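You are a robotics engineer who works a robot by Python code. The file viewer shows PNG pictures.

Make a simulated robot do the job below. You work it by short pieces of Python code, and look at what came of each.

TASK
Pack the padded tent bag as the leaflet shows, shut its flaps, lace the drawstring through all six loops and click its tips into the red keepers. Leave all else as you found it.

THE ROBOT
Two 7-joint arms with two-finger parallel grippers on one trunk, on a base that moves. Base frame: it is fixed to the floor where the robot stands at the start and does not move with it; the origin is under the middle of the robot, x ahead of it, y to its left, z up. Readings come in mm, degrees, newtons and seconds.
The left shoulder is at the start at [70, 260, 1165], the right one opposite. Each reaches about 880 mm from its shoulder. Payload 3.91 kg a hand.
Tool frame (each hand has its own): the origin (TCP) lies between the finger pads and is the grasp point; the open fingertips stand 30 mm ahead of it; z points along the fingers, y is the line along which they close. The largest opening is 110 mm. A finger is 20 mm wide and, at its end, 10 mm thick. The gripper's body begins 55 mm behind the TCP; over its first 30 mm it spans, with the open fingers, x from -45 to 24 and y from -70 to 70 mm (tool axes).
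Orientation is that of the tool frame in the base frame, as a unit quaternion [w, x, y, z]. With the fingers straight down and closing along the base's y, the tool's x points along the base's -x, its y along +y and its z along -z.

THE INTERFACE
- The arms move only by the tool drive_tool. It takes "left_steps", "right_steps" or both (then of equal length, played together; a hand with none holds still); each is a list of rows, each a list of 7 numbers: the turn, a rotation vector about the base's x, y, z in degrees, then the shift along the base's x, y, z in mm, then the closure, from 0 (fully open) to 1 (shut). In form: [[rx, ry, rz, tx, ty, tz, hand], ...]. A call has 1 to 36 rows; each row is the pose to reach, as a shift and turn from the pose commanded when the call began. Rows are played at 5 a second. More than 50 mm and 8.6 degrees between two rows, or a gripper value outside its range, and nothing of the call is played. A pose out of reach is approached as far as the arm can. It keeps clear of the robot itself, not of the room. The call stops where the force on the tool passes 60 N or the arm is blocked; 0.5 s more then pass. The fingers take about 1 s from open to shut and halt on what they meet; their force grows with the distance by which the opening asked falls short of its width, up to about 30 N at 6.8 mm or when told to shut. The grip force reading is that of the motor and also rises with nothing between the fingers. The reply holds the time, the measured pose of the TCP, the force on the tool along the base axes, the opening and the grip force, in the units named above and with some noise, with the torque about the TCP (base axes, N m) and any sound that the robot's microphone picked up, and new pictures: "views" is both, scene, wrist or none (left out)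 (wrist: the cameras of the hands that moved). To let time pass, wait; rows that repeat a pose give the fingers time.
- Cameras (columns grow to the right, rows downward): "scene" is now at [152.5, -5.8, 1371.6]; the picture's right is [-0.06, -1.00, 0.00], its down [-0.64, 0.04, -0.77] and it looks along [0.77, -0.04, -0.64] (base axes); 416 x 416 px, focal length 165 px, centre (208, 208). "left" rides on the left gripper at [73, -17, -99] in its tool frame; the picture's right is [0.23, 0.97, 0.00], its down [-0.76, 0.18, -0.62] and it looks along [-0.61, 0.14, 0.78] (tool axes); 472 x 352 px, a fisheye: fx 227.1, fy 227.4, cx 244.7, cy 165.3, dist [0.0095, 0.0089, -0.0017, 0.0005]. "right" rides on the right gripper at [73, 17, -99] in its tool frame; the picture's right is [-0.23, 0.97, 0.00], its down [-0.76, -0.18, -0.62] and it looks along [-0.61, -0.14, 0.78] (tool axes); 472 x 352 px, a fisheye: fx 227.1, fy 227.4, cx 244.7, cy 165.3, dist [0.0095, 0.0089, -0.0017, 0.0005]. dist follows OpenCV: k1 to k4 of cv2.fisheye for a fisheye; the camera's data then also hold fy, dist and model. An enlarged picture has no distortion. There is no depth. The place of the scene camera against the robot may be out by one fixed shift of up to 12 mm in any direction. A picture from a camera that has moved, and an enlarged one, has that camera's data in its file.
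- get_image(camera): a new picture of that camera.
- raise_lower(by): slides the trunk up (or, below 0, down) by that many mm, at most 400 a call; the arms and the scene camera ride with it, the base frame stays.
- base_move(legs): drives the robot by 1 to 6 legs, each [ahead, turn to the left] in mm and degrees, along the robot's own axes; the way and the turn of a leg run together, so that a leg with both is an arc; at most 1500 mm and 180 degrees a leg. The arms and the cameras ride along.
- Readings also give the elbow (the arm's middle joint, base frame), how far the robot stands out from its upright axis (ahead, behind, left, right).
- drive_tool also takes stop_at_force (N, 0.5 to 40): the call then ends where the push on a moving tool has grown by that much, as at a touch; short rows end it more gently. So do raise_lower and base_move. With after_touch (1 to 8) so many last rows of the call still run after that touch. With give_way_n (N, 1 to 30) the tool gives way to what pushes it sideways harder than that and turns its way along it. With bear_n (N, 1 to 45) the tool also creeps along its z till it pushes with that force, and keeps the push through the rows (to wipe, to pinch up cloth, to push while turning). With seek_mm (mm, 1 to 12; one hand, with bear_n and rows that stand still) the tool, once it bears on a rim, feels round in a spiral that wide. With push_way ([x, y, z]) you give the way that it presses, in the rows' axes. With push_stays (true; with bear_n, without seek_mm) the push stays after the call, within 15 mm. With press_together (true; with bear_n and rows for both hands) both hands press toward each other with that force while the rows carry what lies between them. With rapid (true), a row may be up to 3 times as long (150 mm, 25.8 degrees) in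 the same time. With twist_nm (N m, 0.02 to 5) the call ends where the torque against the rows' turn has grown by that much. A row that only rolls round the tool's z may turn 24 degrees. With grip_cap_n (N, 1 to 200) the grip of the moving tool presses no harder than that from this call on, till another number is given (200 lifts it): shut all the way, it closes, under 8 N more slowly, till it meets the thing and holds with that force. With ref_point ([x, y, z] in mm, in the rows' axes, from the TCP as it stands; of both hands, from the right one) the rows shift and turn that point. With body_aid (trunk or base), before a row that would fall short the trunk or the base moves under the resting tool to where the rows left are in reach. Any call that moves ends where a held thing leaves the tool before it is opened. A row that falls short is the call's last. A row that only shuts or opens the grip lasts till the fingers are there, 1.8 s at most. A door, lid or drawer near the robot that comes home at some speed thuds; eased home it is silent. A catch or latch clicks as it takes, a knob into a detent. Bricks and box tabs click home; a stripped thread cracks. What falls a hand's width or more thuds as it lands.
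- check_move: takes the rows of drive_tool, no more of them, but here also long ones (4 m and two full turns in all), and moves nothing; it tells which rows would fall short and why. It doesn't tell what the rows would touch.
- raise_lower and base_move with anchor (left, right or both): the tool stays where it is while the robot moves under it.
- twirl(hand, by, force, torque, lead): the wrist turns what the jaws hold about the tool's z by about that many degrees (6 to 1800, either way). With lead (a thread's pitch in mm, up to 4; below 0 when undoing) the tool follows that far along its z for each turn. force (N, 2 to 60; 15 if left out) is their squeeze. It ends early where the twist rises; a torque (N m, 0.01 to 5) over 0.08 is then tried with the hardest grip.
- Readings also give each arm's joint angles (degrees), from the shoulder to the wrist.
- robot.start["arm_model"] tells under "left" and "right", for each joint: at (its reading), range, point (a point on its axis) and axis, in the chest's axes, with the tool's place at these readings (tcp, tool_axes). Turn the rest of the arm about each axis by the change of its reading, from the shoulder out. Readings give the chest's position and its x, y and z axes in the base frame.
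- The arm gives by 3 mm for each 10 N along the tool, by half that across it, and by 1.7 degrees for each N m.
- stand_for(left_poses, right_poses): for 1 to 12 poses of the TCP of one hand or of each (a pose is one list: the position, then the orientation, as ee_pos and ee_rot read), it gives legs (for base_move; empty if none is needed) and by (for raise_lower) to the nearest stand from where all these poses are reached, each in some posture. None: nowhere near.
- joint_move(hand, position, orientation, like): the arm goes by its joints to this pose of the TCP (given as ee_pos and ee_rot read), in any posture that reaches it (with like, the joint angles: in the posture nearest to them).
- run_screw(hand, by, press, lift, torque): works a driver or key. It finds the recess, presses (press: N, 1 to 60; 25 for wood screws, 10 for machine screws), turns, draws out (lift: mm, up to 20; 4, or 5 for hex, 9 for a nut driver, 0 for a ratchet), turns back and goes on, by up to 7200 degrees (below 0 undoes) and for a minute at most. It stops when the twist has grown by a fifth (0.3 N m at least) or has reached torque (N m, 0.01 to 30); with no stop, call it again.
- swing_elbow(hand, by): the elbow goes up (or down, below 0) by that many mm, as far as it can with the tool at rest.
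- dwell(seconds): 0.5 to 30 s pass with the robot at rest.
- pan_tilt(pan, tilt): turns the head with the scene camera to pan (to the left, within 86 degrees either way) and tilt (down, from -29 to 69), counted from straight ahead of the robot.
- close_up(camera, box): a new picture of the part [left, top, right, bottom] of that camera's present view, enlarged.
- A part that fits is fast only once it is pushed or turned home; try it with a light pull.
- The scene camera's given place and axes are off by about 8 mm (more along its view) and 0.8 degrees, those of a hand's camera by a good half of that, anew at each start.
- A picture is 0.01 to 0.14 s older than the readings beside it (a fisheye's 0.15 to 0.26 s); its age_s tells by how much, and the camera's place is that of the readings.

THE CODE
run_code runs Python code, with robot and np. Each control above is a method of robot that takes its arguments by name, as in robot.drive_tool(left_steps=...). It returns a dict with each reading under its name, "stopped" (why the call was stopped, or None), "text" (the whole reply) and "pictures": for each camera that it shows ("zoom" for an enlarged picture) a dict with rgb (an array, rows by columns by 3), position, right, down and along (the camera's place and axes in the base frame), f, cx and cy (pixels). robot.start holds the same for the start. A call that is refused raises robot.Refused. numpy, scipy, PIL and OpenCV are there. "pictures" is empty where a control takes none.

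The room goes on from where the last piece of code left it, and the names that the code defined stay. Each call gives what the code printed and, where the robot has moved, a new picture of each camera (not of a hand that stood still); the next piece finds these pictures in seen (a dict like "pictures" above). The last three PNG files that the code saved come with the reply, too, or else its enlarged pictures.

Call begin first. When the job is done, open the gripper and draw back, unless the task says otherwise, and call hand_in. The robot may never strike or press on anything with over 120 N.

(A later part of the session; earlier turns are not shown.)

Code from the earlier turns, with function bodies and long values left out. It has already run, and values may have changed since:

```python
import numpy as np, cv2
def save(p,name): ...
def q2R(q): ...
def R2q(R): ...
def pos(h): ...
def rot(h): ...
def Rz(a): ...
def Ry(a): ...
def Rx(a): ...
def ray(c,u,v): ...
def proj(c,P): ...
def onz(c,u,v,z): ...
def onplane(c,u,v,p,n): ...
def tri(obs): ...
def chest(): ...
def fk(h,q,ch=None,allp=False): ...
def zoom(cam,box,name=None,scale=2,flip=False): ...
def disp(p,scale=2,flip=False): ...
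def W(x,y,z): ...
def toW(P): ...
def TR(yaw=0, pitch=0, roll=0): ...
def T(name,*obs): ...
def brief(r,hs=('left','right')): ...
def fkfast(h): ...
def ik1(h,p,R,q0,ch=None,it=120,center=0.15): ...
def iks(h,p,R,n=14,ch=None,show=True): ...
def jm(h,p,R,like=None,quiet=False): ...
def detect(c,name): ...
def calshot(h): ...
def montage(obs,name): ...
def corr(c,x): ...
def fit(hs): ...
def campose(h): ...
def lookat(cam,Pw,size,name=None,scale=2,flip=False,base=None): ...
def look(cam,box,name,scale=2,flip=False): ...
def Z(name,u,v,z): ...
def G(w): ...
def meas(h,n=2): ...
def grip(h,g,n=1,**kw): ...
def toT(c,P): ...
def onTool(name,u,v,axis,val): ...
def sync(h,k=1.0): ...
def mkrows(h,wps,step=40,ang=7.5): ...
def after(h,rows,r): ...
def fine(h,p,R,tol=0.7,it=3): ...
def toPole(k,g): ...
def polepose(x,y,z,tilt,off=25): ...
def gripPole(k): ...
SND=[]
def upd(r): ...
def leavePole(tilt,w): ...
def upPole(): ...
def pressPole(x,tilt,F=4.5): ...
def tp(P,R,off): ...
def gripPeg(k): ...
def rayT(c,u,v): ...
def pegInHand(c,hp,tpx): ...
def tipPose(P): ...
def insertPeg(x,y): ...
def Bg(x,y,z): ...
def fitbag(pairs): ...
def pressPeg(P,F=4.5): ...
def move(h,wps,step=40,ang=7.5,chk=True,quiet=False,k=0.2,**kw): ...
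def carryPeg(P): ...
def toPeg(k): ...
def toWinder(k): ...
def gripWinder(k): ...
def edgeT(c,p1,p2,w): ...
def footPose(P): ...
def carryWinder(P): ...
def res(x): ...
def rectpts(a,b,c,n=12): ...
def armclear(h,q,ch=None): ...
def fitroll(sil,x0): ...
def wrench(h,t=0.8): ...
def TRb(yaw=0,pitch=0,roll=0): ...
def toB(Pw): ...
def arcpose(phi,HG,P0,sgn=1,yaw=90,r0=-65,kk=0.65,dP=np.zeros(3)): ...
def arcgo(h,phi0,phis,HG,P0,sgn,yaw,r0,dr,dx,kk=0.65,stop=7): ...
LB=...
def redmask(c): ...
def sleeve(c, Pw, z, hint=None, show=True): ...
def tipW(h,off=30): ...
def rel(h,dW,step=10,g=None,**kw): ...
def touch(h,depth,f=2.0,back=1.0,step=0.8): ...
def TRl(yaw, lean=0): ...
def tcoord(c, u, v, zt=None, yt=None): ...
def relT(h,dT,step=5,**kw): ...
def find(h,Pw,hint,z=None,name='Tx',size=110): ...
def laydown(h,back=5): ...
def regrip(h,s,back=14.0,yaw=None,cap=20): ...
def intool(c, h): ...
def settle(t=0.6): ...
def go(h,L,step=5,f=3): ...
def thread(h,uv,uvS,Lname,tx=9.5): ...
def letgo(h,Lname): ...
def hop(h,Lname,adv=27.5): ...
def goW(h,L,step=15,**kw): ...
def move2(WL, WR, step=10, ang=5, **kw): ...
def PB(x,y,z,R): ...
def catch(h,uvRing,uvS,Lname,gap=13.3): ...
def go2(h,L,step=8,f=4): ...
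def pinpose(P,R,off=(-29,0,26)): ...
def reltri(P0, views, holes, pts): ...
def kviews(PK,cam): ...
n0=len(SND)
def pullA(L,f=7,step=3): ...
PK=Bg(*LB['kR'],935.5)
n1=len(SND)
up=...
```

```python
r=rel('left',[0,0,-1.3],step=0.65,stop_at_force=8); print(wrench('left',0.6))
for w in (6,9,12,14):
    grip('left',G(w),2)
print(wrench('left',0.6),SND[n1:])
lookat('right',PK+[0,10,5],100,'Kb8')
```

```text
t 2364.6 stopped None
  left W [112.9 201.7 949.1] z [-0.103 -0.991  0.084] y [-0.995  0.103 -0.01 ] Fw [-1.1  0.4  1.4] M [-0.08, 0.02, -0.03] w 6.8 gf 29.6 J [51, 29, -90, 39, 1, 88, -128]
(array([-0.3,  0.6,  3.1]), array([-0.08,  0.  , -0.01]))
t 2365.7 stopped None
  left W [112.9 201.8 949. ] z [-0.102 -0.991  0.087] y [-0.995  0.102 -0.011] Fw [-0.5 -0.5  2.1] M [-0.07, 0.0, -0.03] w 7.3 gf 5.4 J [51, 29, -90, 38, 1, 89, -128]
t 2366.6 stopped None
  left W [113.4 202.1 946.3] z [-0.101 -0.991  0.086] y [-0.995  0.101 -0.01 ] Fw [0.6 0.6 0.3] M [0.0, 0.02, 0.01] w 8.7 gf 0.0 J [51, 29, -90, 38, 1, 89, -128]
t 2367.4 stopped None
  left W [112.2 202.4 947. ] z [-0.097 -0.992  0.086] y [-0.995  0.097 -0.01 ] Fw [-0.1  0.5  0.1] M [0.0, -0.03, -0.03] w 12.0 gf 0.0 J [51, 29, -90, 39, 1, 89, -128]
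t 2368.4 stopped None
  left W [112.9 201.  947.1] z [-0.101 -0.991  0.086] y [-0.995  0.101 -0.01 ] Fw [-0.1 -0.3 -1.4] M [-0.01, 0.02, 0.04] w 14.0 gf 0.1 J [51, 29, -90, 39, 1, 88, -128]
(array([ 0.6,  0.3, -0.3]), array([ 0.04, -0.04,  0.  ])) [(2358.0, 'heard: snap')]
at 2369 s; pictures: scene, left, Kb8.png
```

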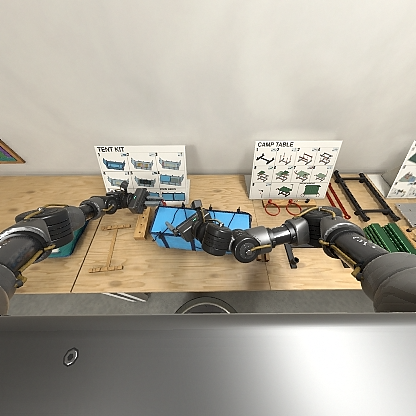

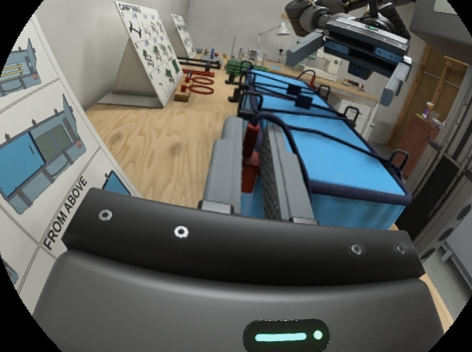

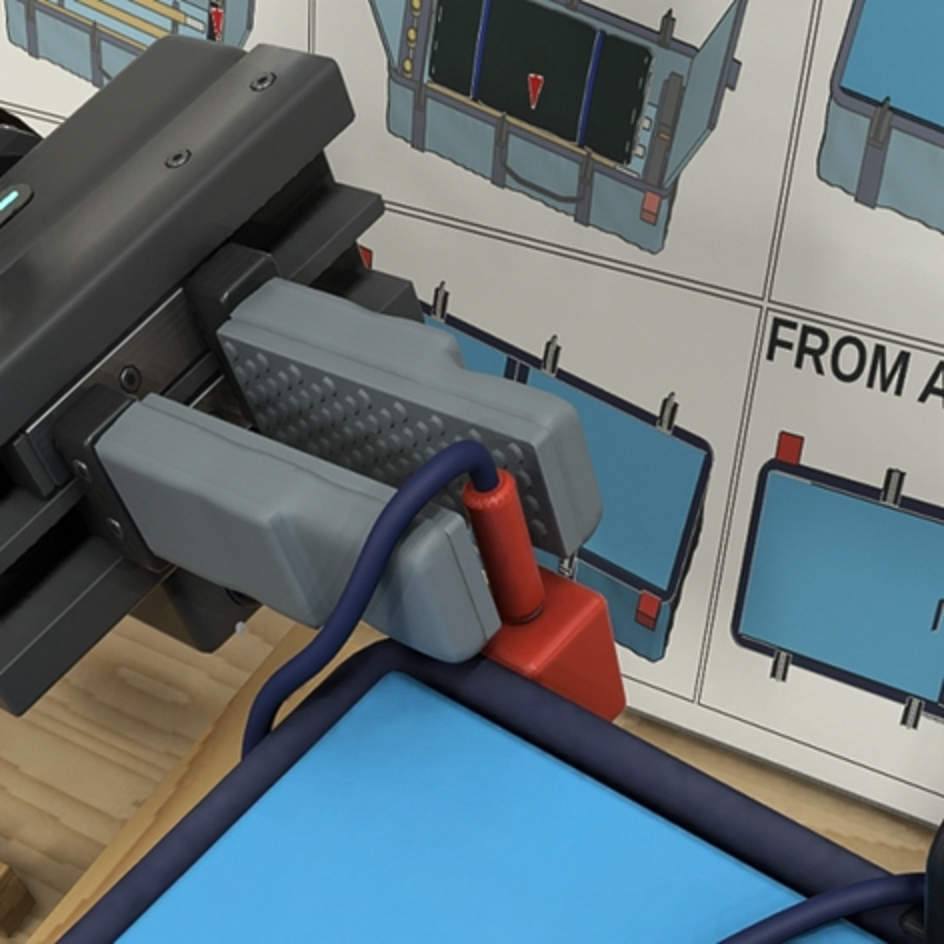

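```python
rel('left',[0,0,1.5],step=1.5)
r=relT('left',[0,0,-25],step=3,stop_at_force=3); print(r['stopped'],wrench('left',0.6))
lookat('right',PK+[0,10,5],100,'Kb9')
```

```text
t 2369.5 stopped None
  left W [111.3 200.7 947.6] z [-0.103 -0.991  0.088] y [-0.995  0.103 -0.01 ] Fw [-0.6  0.2  0.2] M [0.0, -0.01, 0.03] w 14.0 gf 0.1 J [51, 30, -90, 39, 2, 88, -128]
t 2371.6 stopped None
  left W [115.9 226.9 944.9] z [-0.101 -0.991  0.086] y [-0.995  0.101 -0.01 ] Fw [ 0.1  0.1 -0.5] M [-0.01, -0.02, 0.02] w 14.0 gf 0.1 J [51, 28, -90, 32, 2, 94, -127]
None (array([-0.9, -0.6, -0.2]), array([ 0.01, -0.  ,  0.01]))
at 2372 s; pictures: scene, left, Kb9.png
```

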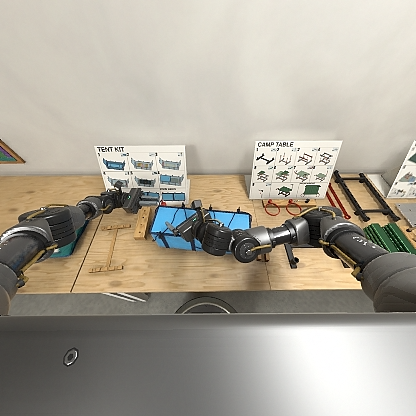

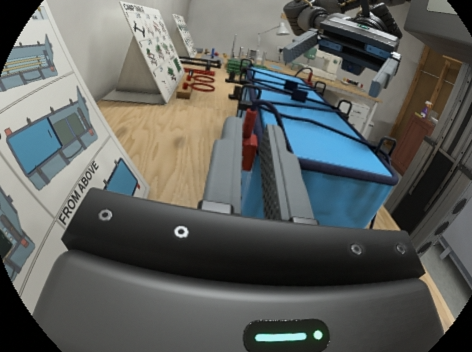

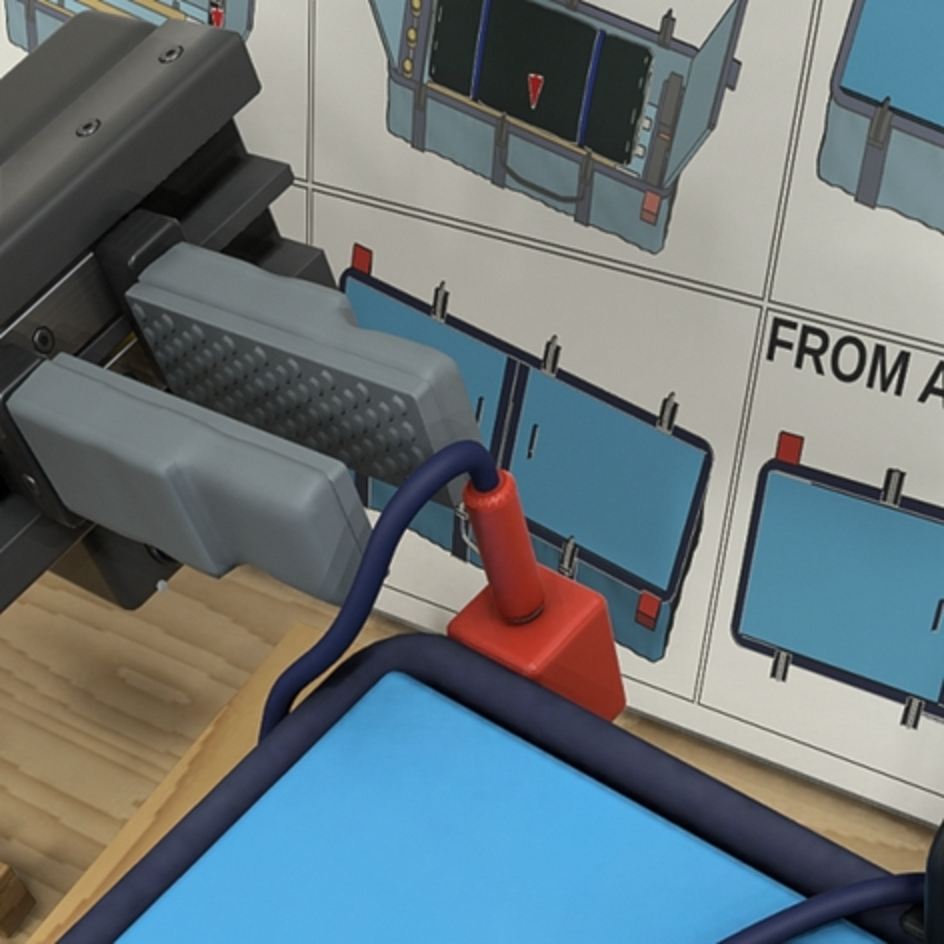

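```python
r=rel('left',[0,40,10],step=5,stop_at_force=3); assert not r['stopped']
lookat('right',PK+[0,10,5],140,'Kb10')
r=rel('left',[-20,0,90],step=10,stop_at_force=4); assert not r['stopped']
print(wrench('left',0.6),SND[n0:])
look('left',[130,20,430,320],'L1')
```

```text
t 2374.7 stopped None
  left W [113.9 266.6 956. ] z [-0.102 -0.991  0.087] y [-0.995  0.102 -0.011] Fw [ 0.1 -0.6 -0.4] M [0.01, 0.01, -0.03] w 14.0 gf 0.1 J [52, 30, -89, 28, 2, 100, -126]
t 2378.8 stopped None
  left W [  95.3  267.1 1046.8] z [-0.1   -0.991  0.087] y [-0.995  0.1   -0.009] Fw [ 0.6 -0.3  0.4] M [-0.01, -0.02, 0.04] w 14.0 gf 0.1 J [57, 48, -89, 64, 2, 82, -120]
(array([-0.1, -1.1,  0. ]), array([ 0.  ,  0.  , -0.01])) [(2200.3, 'heard: snap'), (2358.0, 'heard: snap')]
at 2379 s; pictures: scene, left, Kb10.png, L1.png
```

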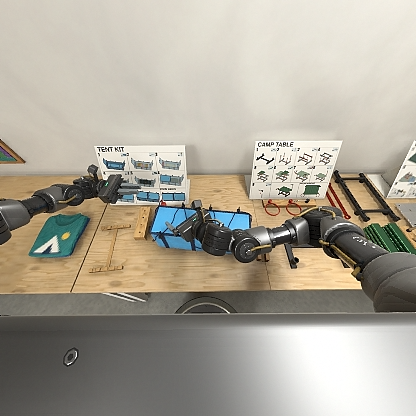

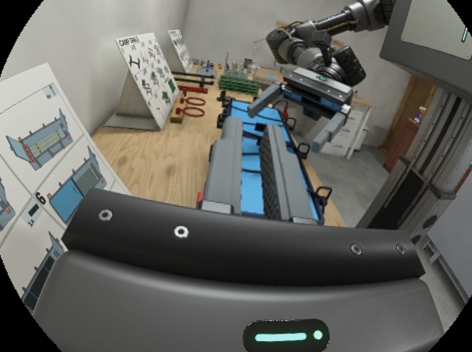

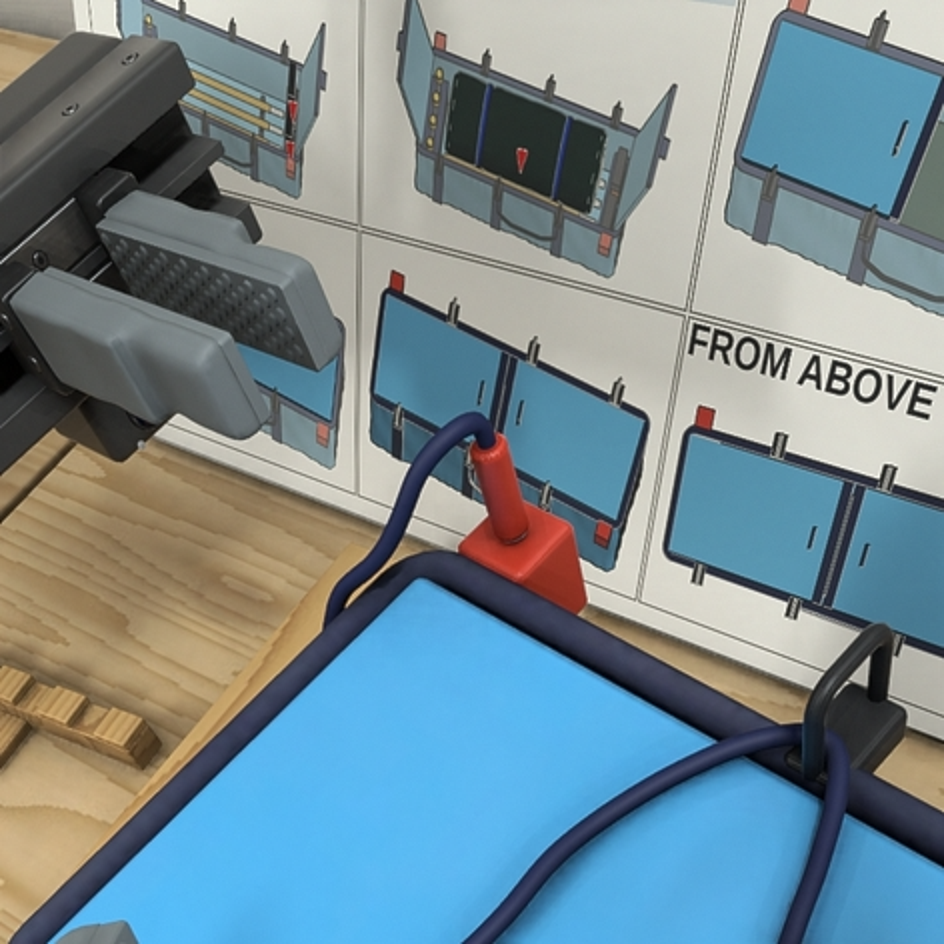

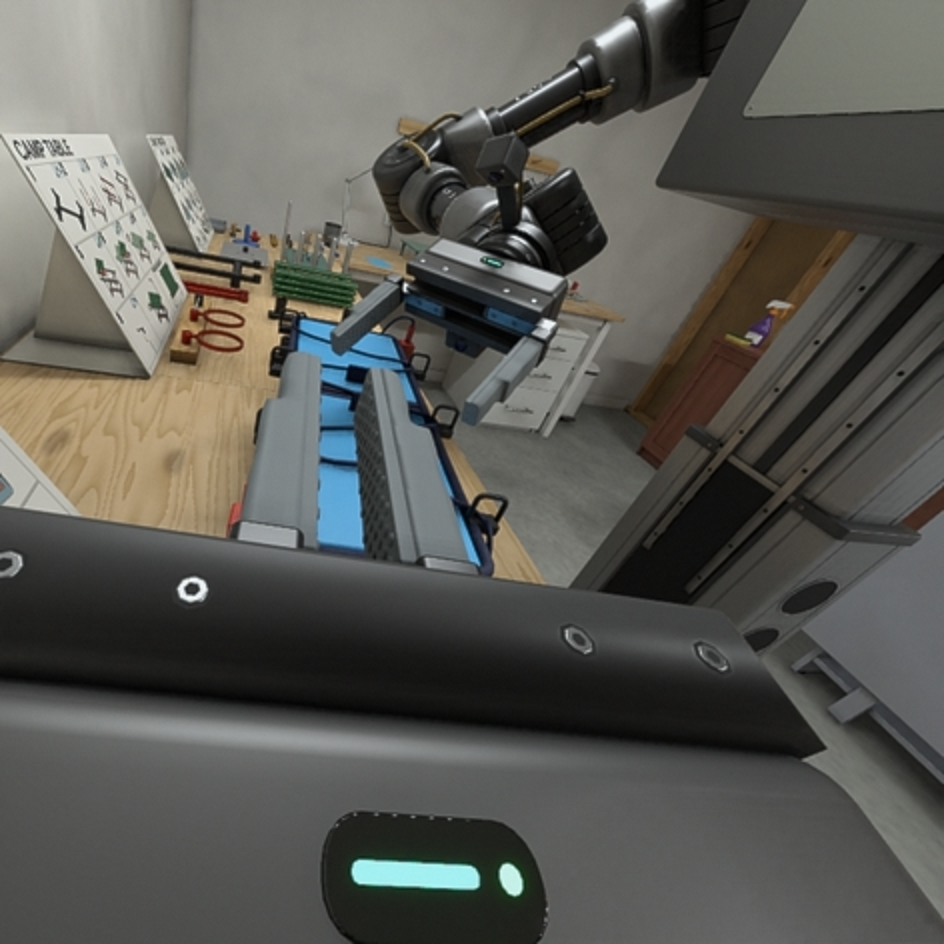

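```python
r=rel('right',[0,-20,90],step=20); assert not r['stopped']
r=move('left',[(W(0,330,1130),TRb(150,0,-20),G(100))],step=25); assert not r['stopped']
r=move('right',[(W(0,-330,1100),TRb(240,0,40),G(100))],step=25); assert not r['stopped']
sc=robot.get_image(camera='scene')['pictures']['scene']; u,v=proj(sc,W(*Bg(0,0,930)))
print(u,v)
look('scene',[u-70,v-70,u+70,v+70],'S1')
lookat('left',Bg(0,100,930),240,'L2')
lookat('right',Bg(0,-100,930),240,'R2')
print(SND[n0:])
```

```text
t 2381.0 stopped None
  right W [  -2.7   46.1 1094.1] z [ 0.659  0.594 -0.461] y [ 0.67  -0.743 -0.   ] Fw [-0.7 -0.   0.3] M [-0.01, 0.02, 0.01] w 104.5 gf 0.1 J [58, 18, -83, 129, -29, -72, -87]
t 2384.1 stopped None
  left W [   0.2  328.6 1131.6] z [-0.033 -0.337 -0.941] y [-0.578 -0.761  0.293] Fw [ 0.5  0.3 -0.6] M [0.0, -0.01, -0.03] w 100.3 gf 0.1 J [105, 62, -101, 115, -74, 20, -70]
t 2387.8 stopped None
  right W [   0.3 -328.8 1100.8] z [ 0.064  0.645 -0.761] y [ 0.823 -0.466 -0.326] Fw [-0.   0.6  0.3] M [0.01, 0.02, 0.0] w 99.4 gf 0.1 J [72, 71, -72, 115, -62, 21, -96]
204.55916743151178 225.10013746001457
[(2200.3, 'heard: snap'), (2358.0, 'heard: snap')]
at 2388 s; pictures: scene, right, left, S1.png, L2.png, R2.png
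```

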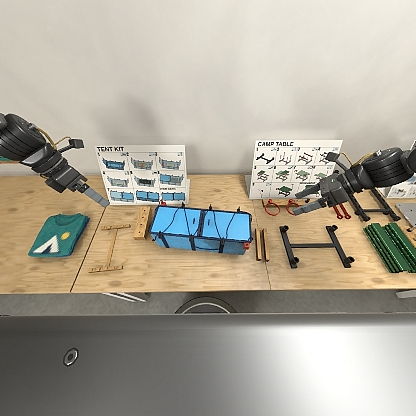

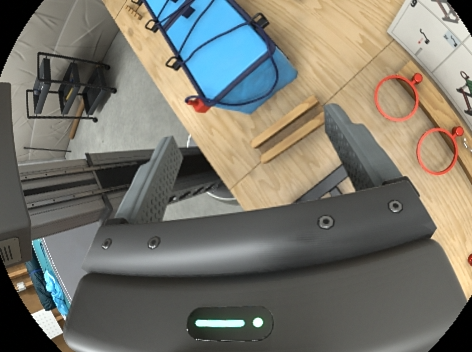

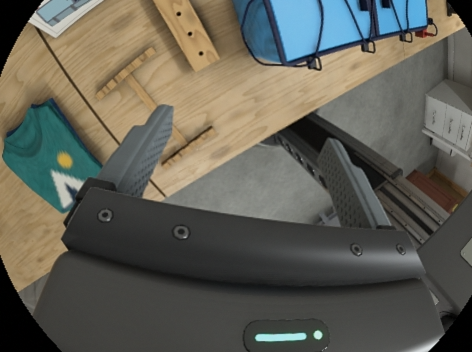

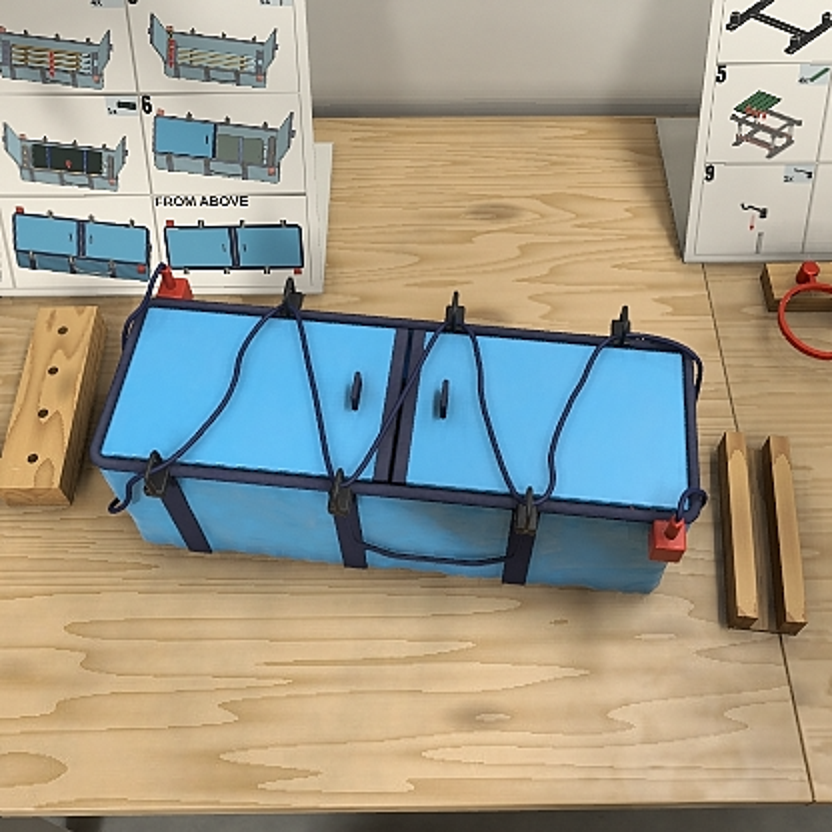

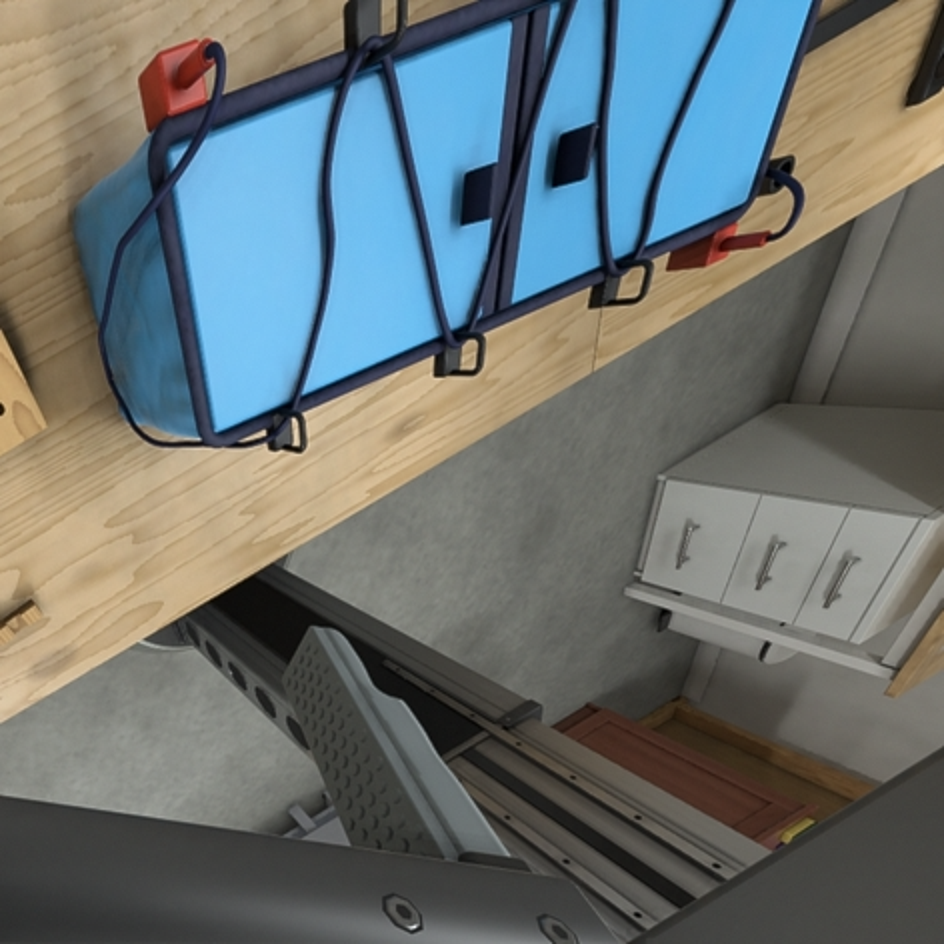

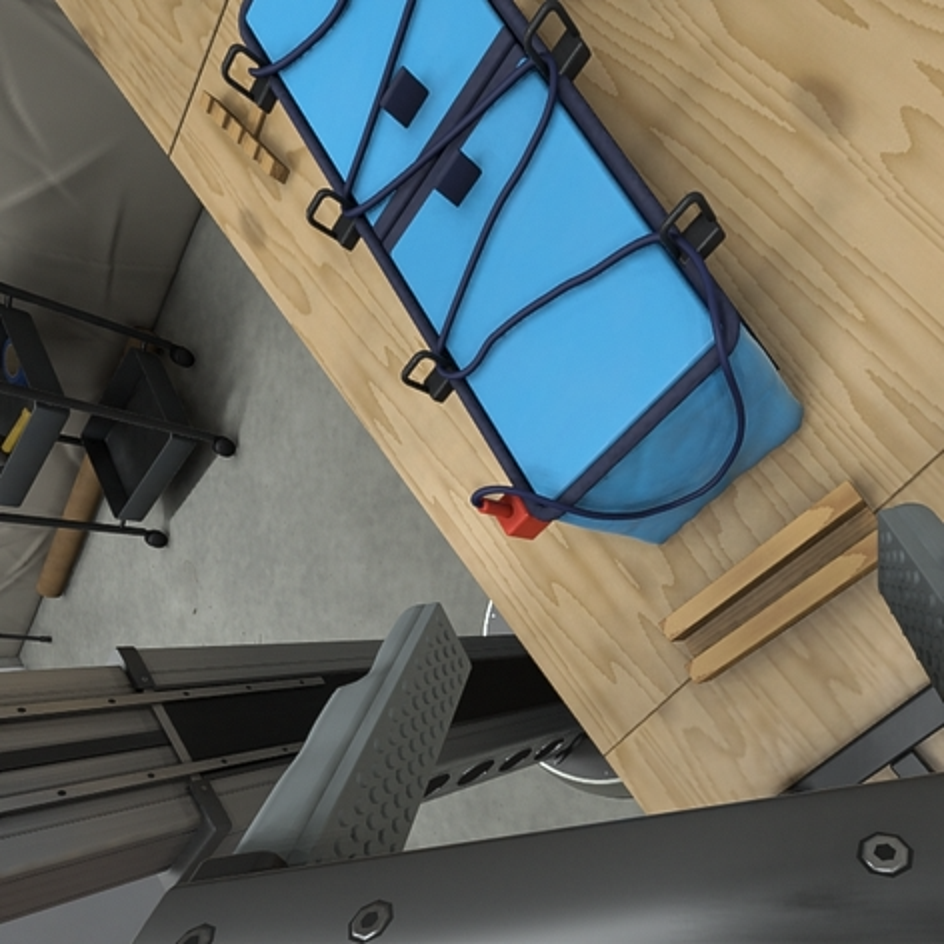

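```python
from PIL import Image, ImageDraw
print(LB)
r=robot.dwell(seconds=5); print(r['text'][-300:])
tiles=[]
def tile(cam,P,size,lab):
    b=robot.get_image(camera=cam)['pictures'][cam]
    u,v=proj(b,W(*P)); Wd,Hd=b['rgb'].shape[1],b['rgb'].shape[0]
    l=int(np.clip(u-size/2,0,Wd-size)); t=int(np.clip(v-size/2,0,Hd-size))
    z=robot.close_up(camera=cam,box=[l,t,l+size,t+size])['pictures']['zoom']['rgb']
    im=Image.fromarray(np.asarray(z).astype('uint8')).resize((360,360)); ImageDraw.Draw(im).text((5,5),lab,fill=(255,0,255)); return im
keys=list(LB.keys()); print(keys)
for k in keys:
    xy=LB[k]; cam='left' if xy[1]>-20 else 'right'
    if k=='R2': cam='right'
    tiles.append(tile(cam,Bg(xy[0],xy[1],945),50,k+' '+cam))
n=len(tiles); M=Image.new('RGB',(360*4,360*((n+3)//4)))
for i,t in enumerate(tiles): M.paste(t,(360*(i%4),360*(i//4)))
M.save('loops.png')
s0=robot.start['pictures']['scene']['rgb']
Image.fromarray(np.asarray(s0).astype('uint8')).resize((1040,1040),Image.LANCZOS).save('start.png')
s1=robot.get_image(camera='scene')['pictures']['scene']['rgb']
Image.fromarray(np.asarray(s1).astype('uint8')).resize((1040,1040),Image.LANCZOS).save('now.png')
```

```text
{'F1': (-73.2, 152.2), 'F2': (-73.2, 31.3), 'F3': (-73.2, -89.4), 'R1': (73.2, 89.4), 'R2': (73.2, -31.3), 'R3': (73.2, -152.2), 'kF': (-79.2, -179.3), 'kR': (79.2, 179.3)}
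.9, -806.3, 1299.3]
trunk travel left (down, up): [-850.0, 90.0]
robot x, y, heading: [224.2, -237.2, 8.6]
stands out: [550.0, 284.0, 652.0, 683.0]
chest position: [223.8, -238.5, 1336.6]
chest axes: [[0.9891, 0.1469, -0.0001], [-0.1469, 0.9891, 0.0], [0.0001, 0.0, 1.0]]
head pan, tilt: [-0.1, 55.0]
['F1', 'F2', 'F3', 'R1', 'R2', 'R3', 'kF', 'kR']
at 2393 s; pictures: scene, loops.png, start.png, now.png
```

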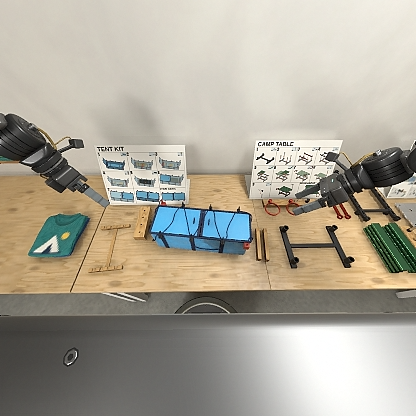

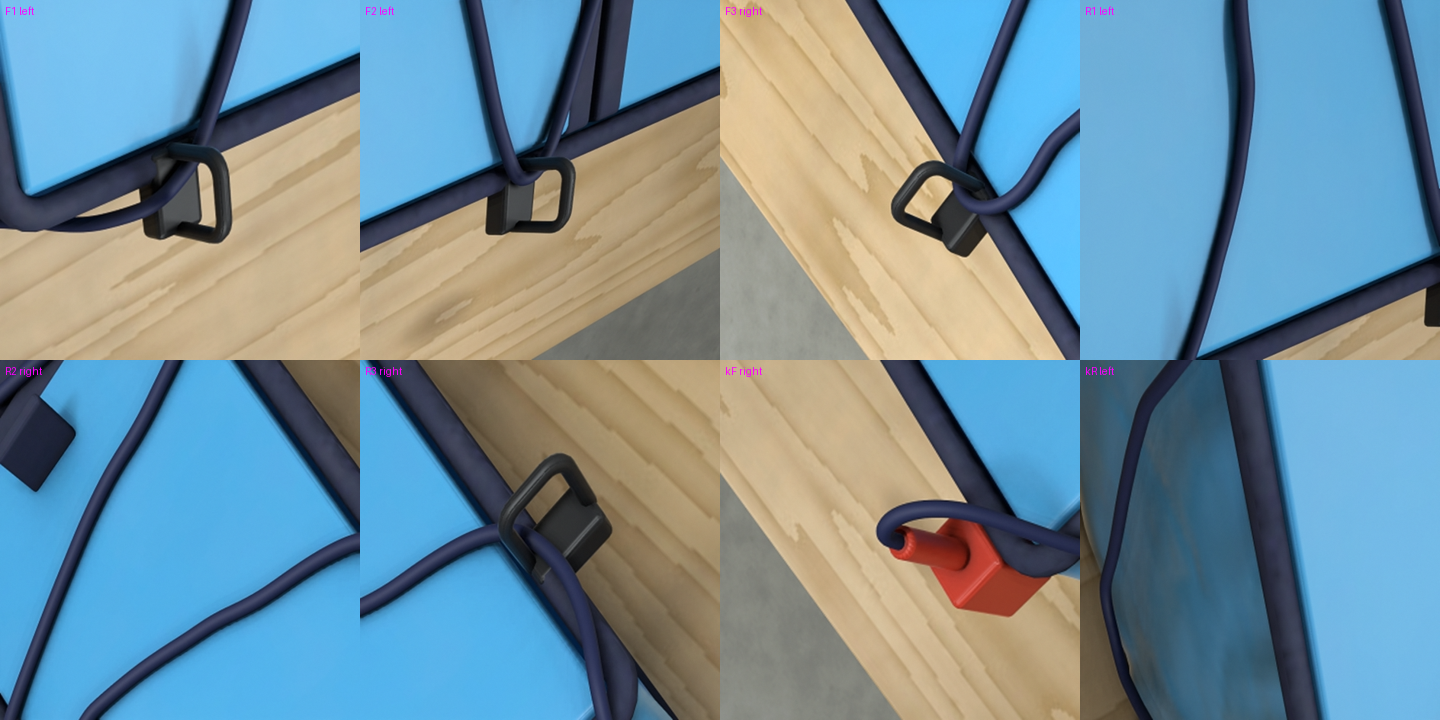

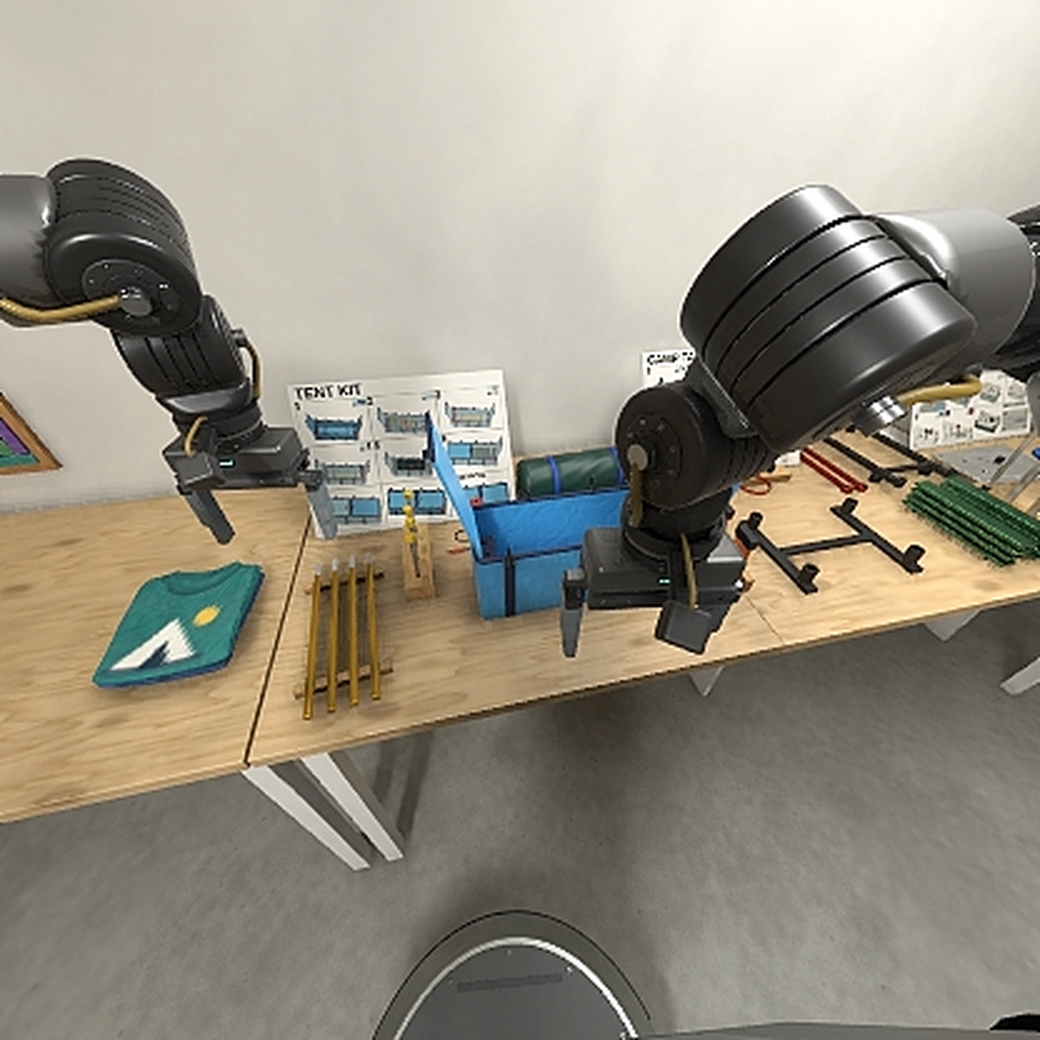

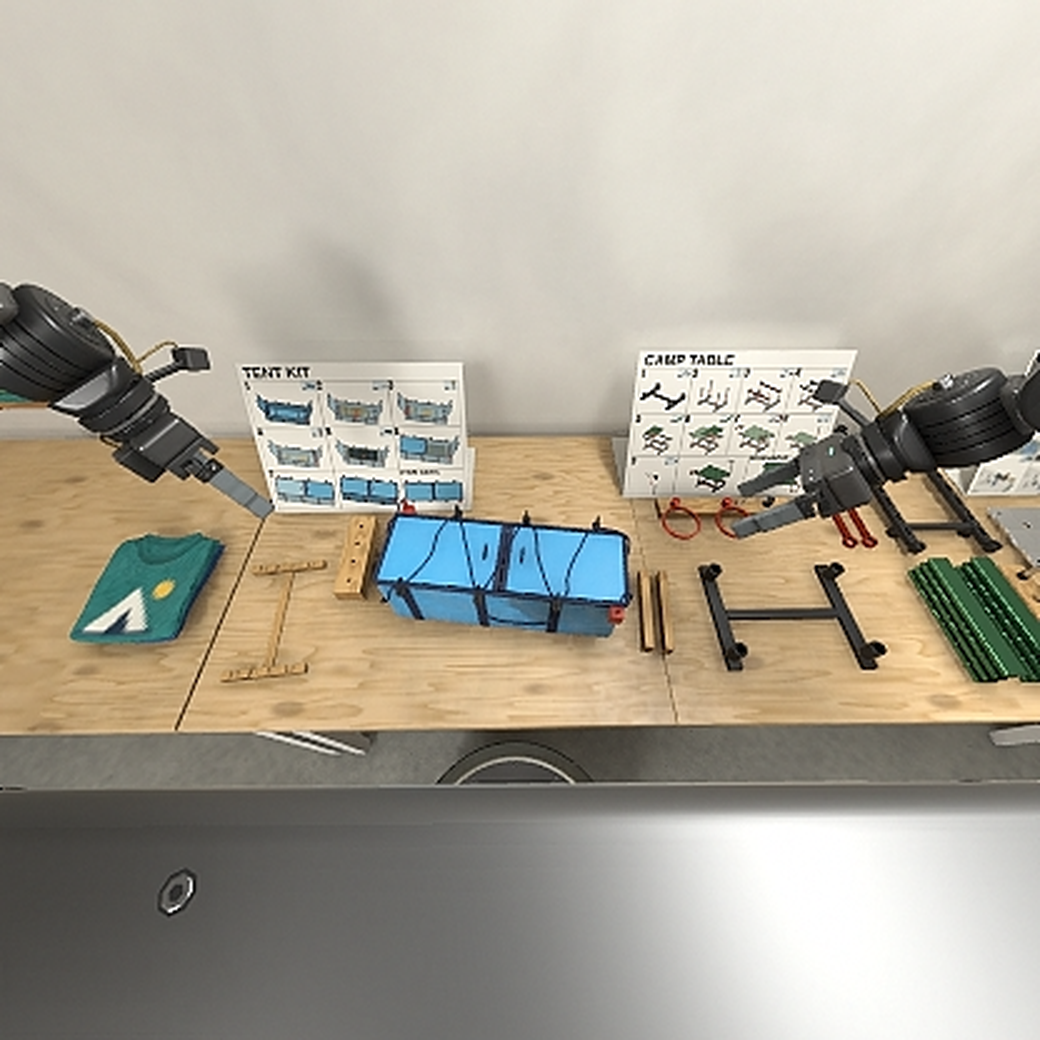

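```python
r=move('left',[(W(60,270,1130),TRb(170,0,-20),G(100))],step=25); assert not r['stopped']
r=move('right',[(W(60,-260,1110),TRb(240,0,45),G(100))],step=25); assert not r['stopped']
tiles=[]
for k,cam in (('R1','left'),('kR','left'),('R2','left'),('R2','right'),('R1','right'),('F2','right')):
    xy=LB[k]; b=campose(cam); print(k,cam,np.round(proj(b,W(*Bg(xy[0],xy[1],945)))))
    tiles.append(tile(cam,Bg(xy[0],xy[1],945),50,k+' '+cam))
M=Image.new('RGB',(360*3,720))
for i,t in enumerate(tiles): M.paste(t,(360*(i%3),360*(i//3)))
M.save('loops2.png')
```

```text
t 2394.2 stopped None
  left W [  60.7  271.8 1130.5] z [-0.034 -0.339 -0.94 ] y [-0.27  -0.903  0.335] Fw [-0.1  0.1  0.1] M [0.02, -0.01, -0.01] w 100.3 gf 0.0 J [102, 49, -99, 104, -72, 20, -48]
t 2395.6 stopped None
  right W [  59.3 -260.6 1108.6] z [ 0.068  0.702 -0.709] y [ 0.826 -0.438 -0.354] Fw [-0.6  0.4 -0.2] M [0.03, 0.03, 0.0] w 99.4 gf 0.0 J [72, 59, -71, 107, -60, 19, -93]
R1 left [323.  33.]
kR left [267.  23.]
R2 left [375.  42.]
R2 right [229.  36.]
R1 right [200.   2.]
F2 right [161.  74.]
at 2396 s; pictures: scene, right, left, loops2.png
```

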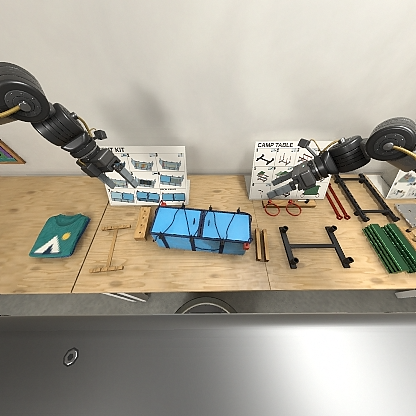

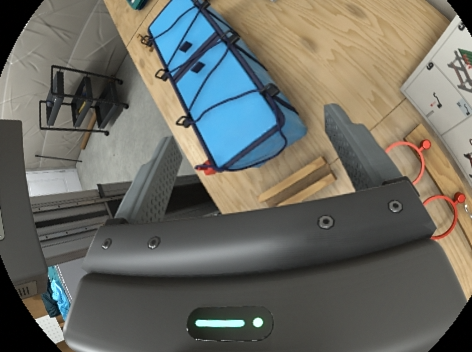

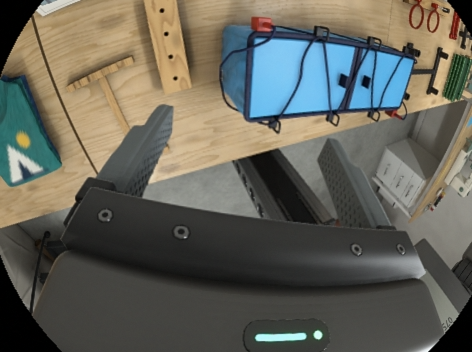

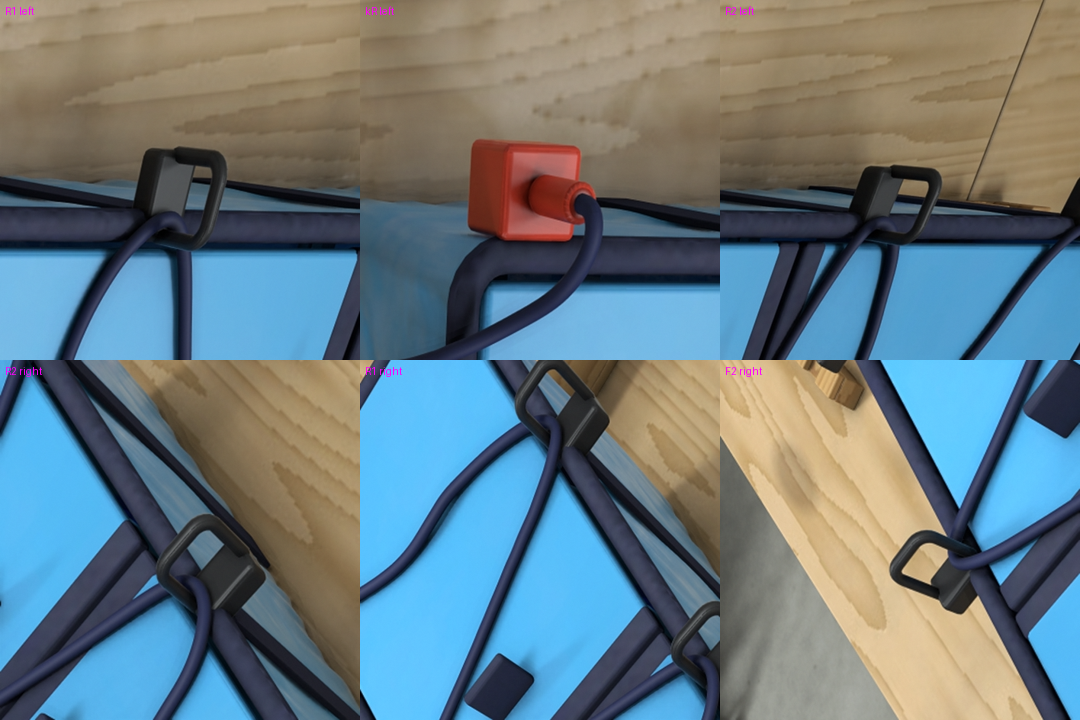

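```python
r=move('left',[(W(-20,360,1150),TRb(150,0,-20),0.0)],step=25); assert not r['stopped']
r=move('right',[(W(-20,-360,1130),TRb(240,0,40),0.0)],step=25); assert not r['stopped']
r=upd(robot.dwell(seconds=8))
print(SND[n0:], 'heard' in r['text'])
look('scene',[134,160,274,300],'Final')
```

```text
t 2397.9 stopped None
  left W [ -21.2  361.4 1149.5] z [-0.036 -0.338 -0.94 ] y [-0.585 -0.756  0.294] Fw [0.2 0.4 0.3] M [-0.03, 0.03, 0.0] w 109.8 gf 0.0 J [114, 66, -109, 117, -74, 24, -73]
t 2399.6 stopped None
  right W [ -22.1 -359.5 1130.1] z [ 0.068  0.642 -0.764] y [ 0.819 -0.473 -0.325] Fw [-0.2 -0.8 -0.2] M [0.02, -0.01, 0.02] w 109.5 gf 0.0 J [75, 77, -71, 117, -64, 26, -97]
[(2200.3, 'heard: snap'), (2358.0, 'heard: snap')] False
at 2408 s; pictures: scene, right, left, Final.png
```

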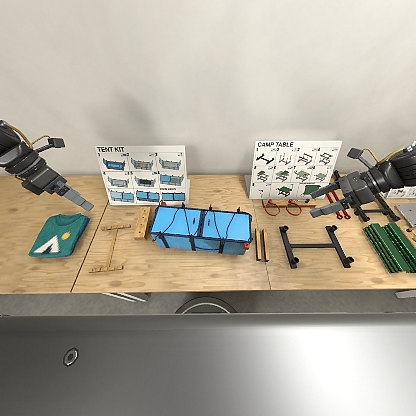

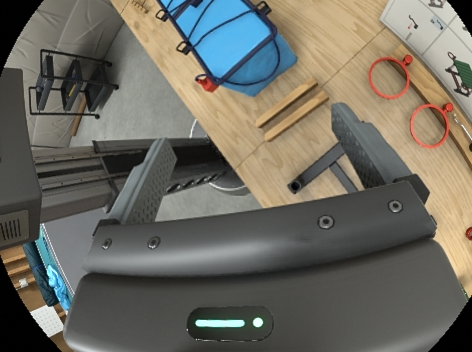

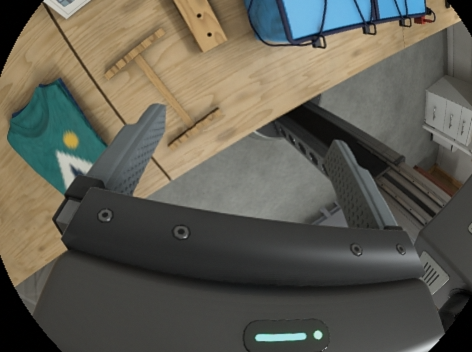

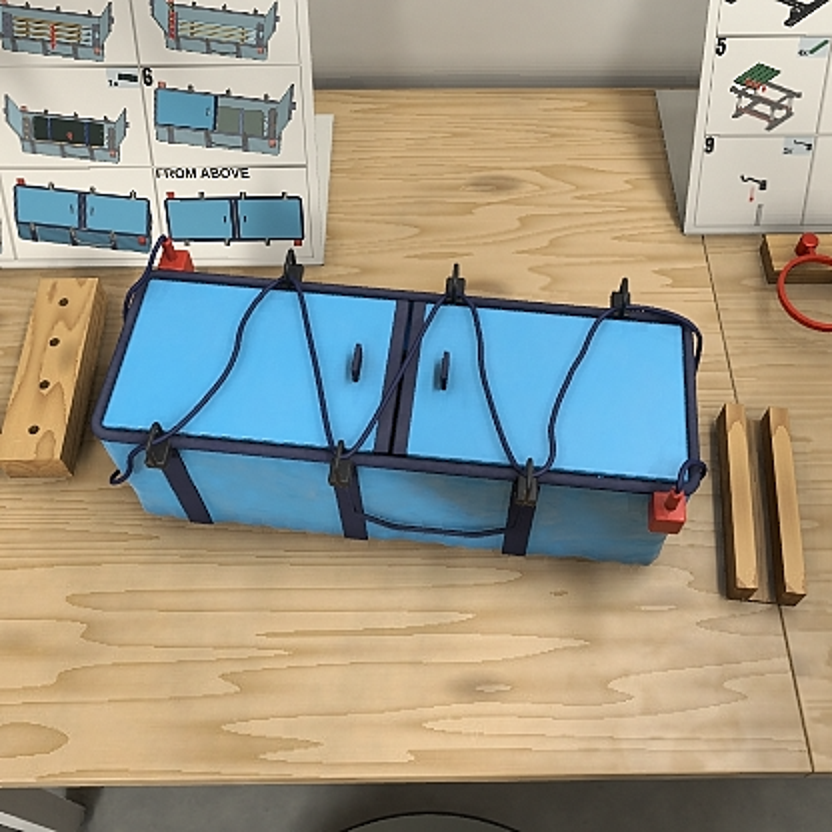

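Request:
hand_in()

```text
Handed in.
```

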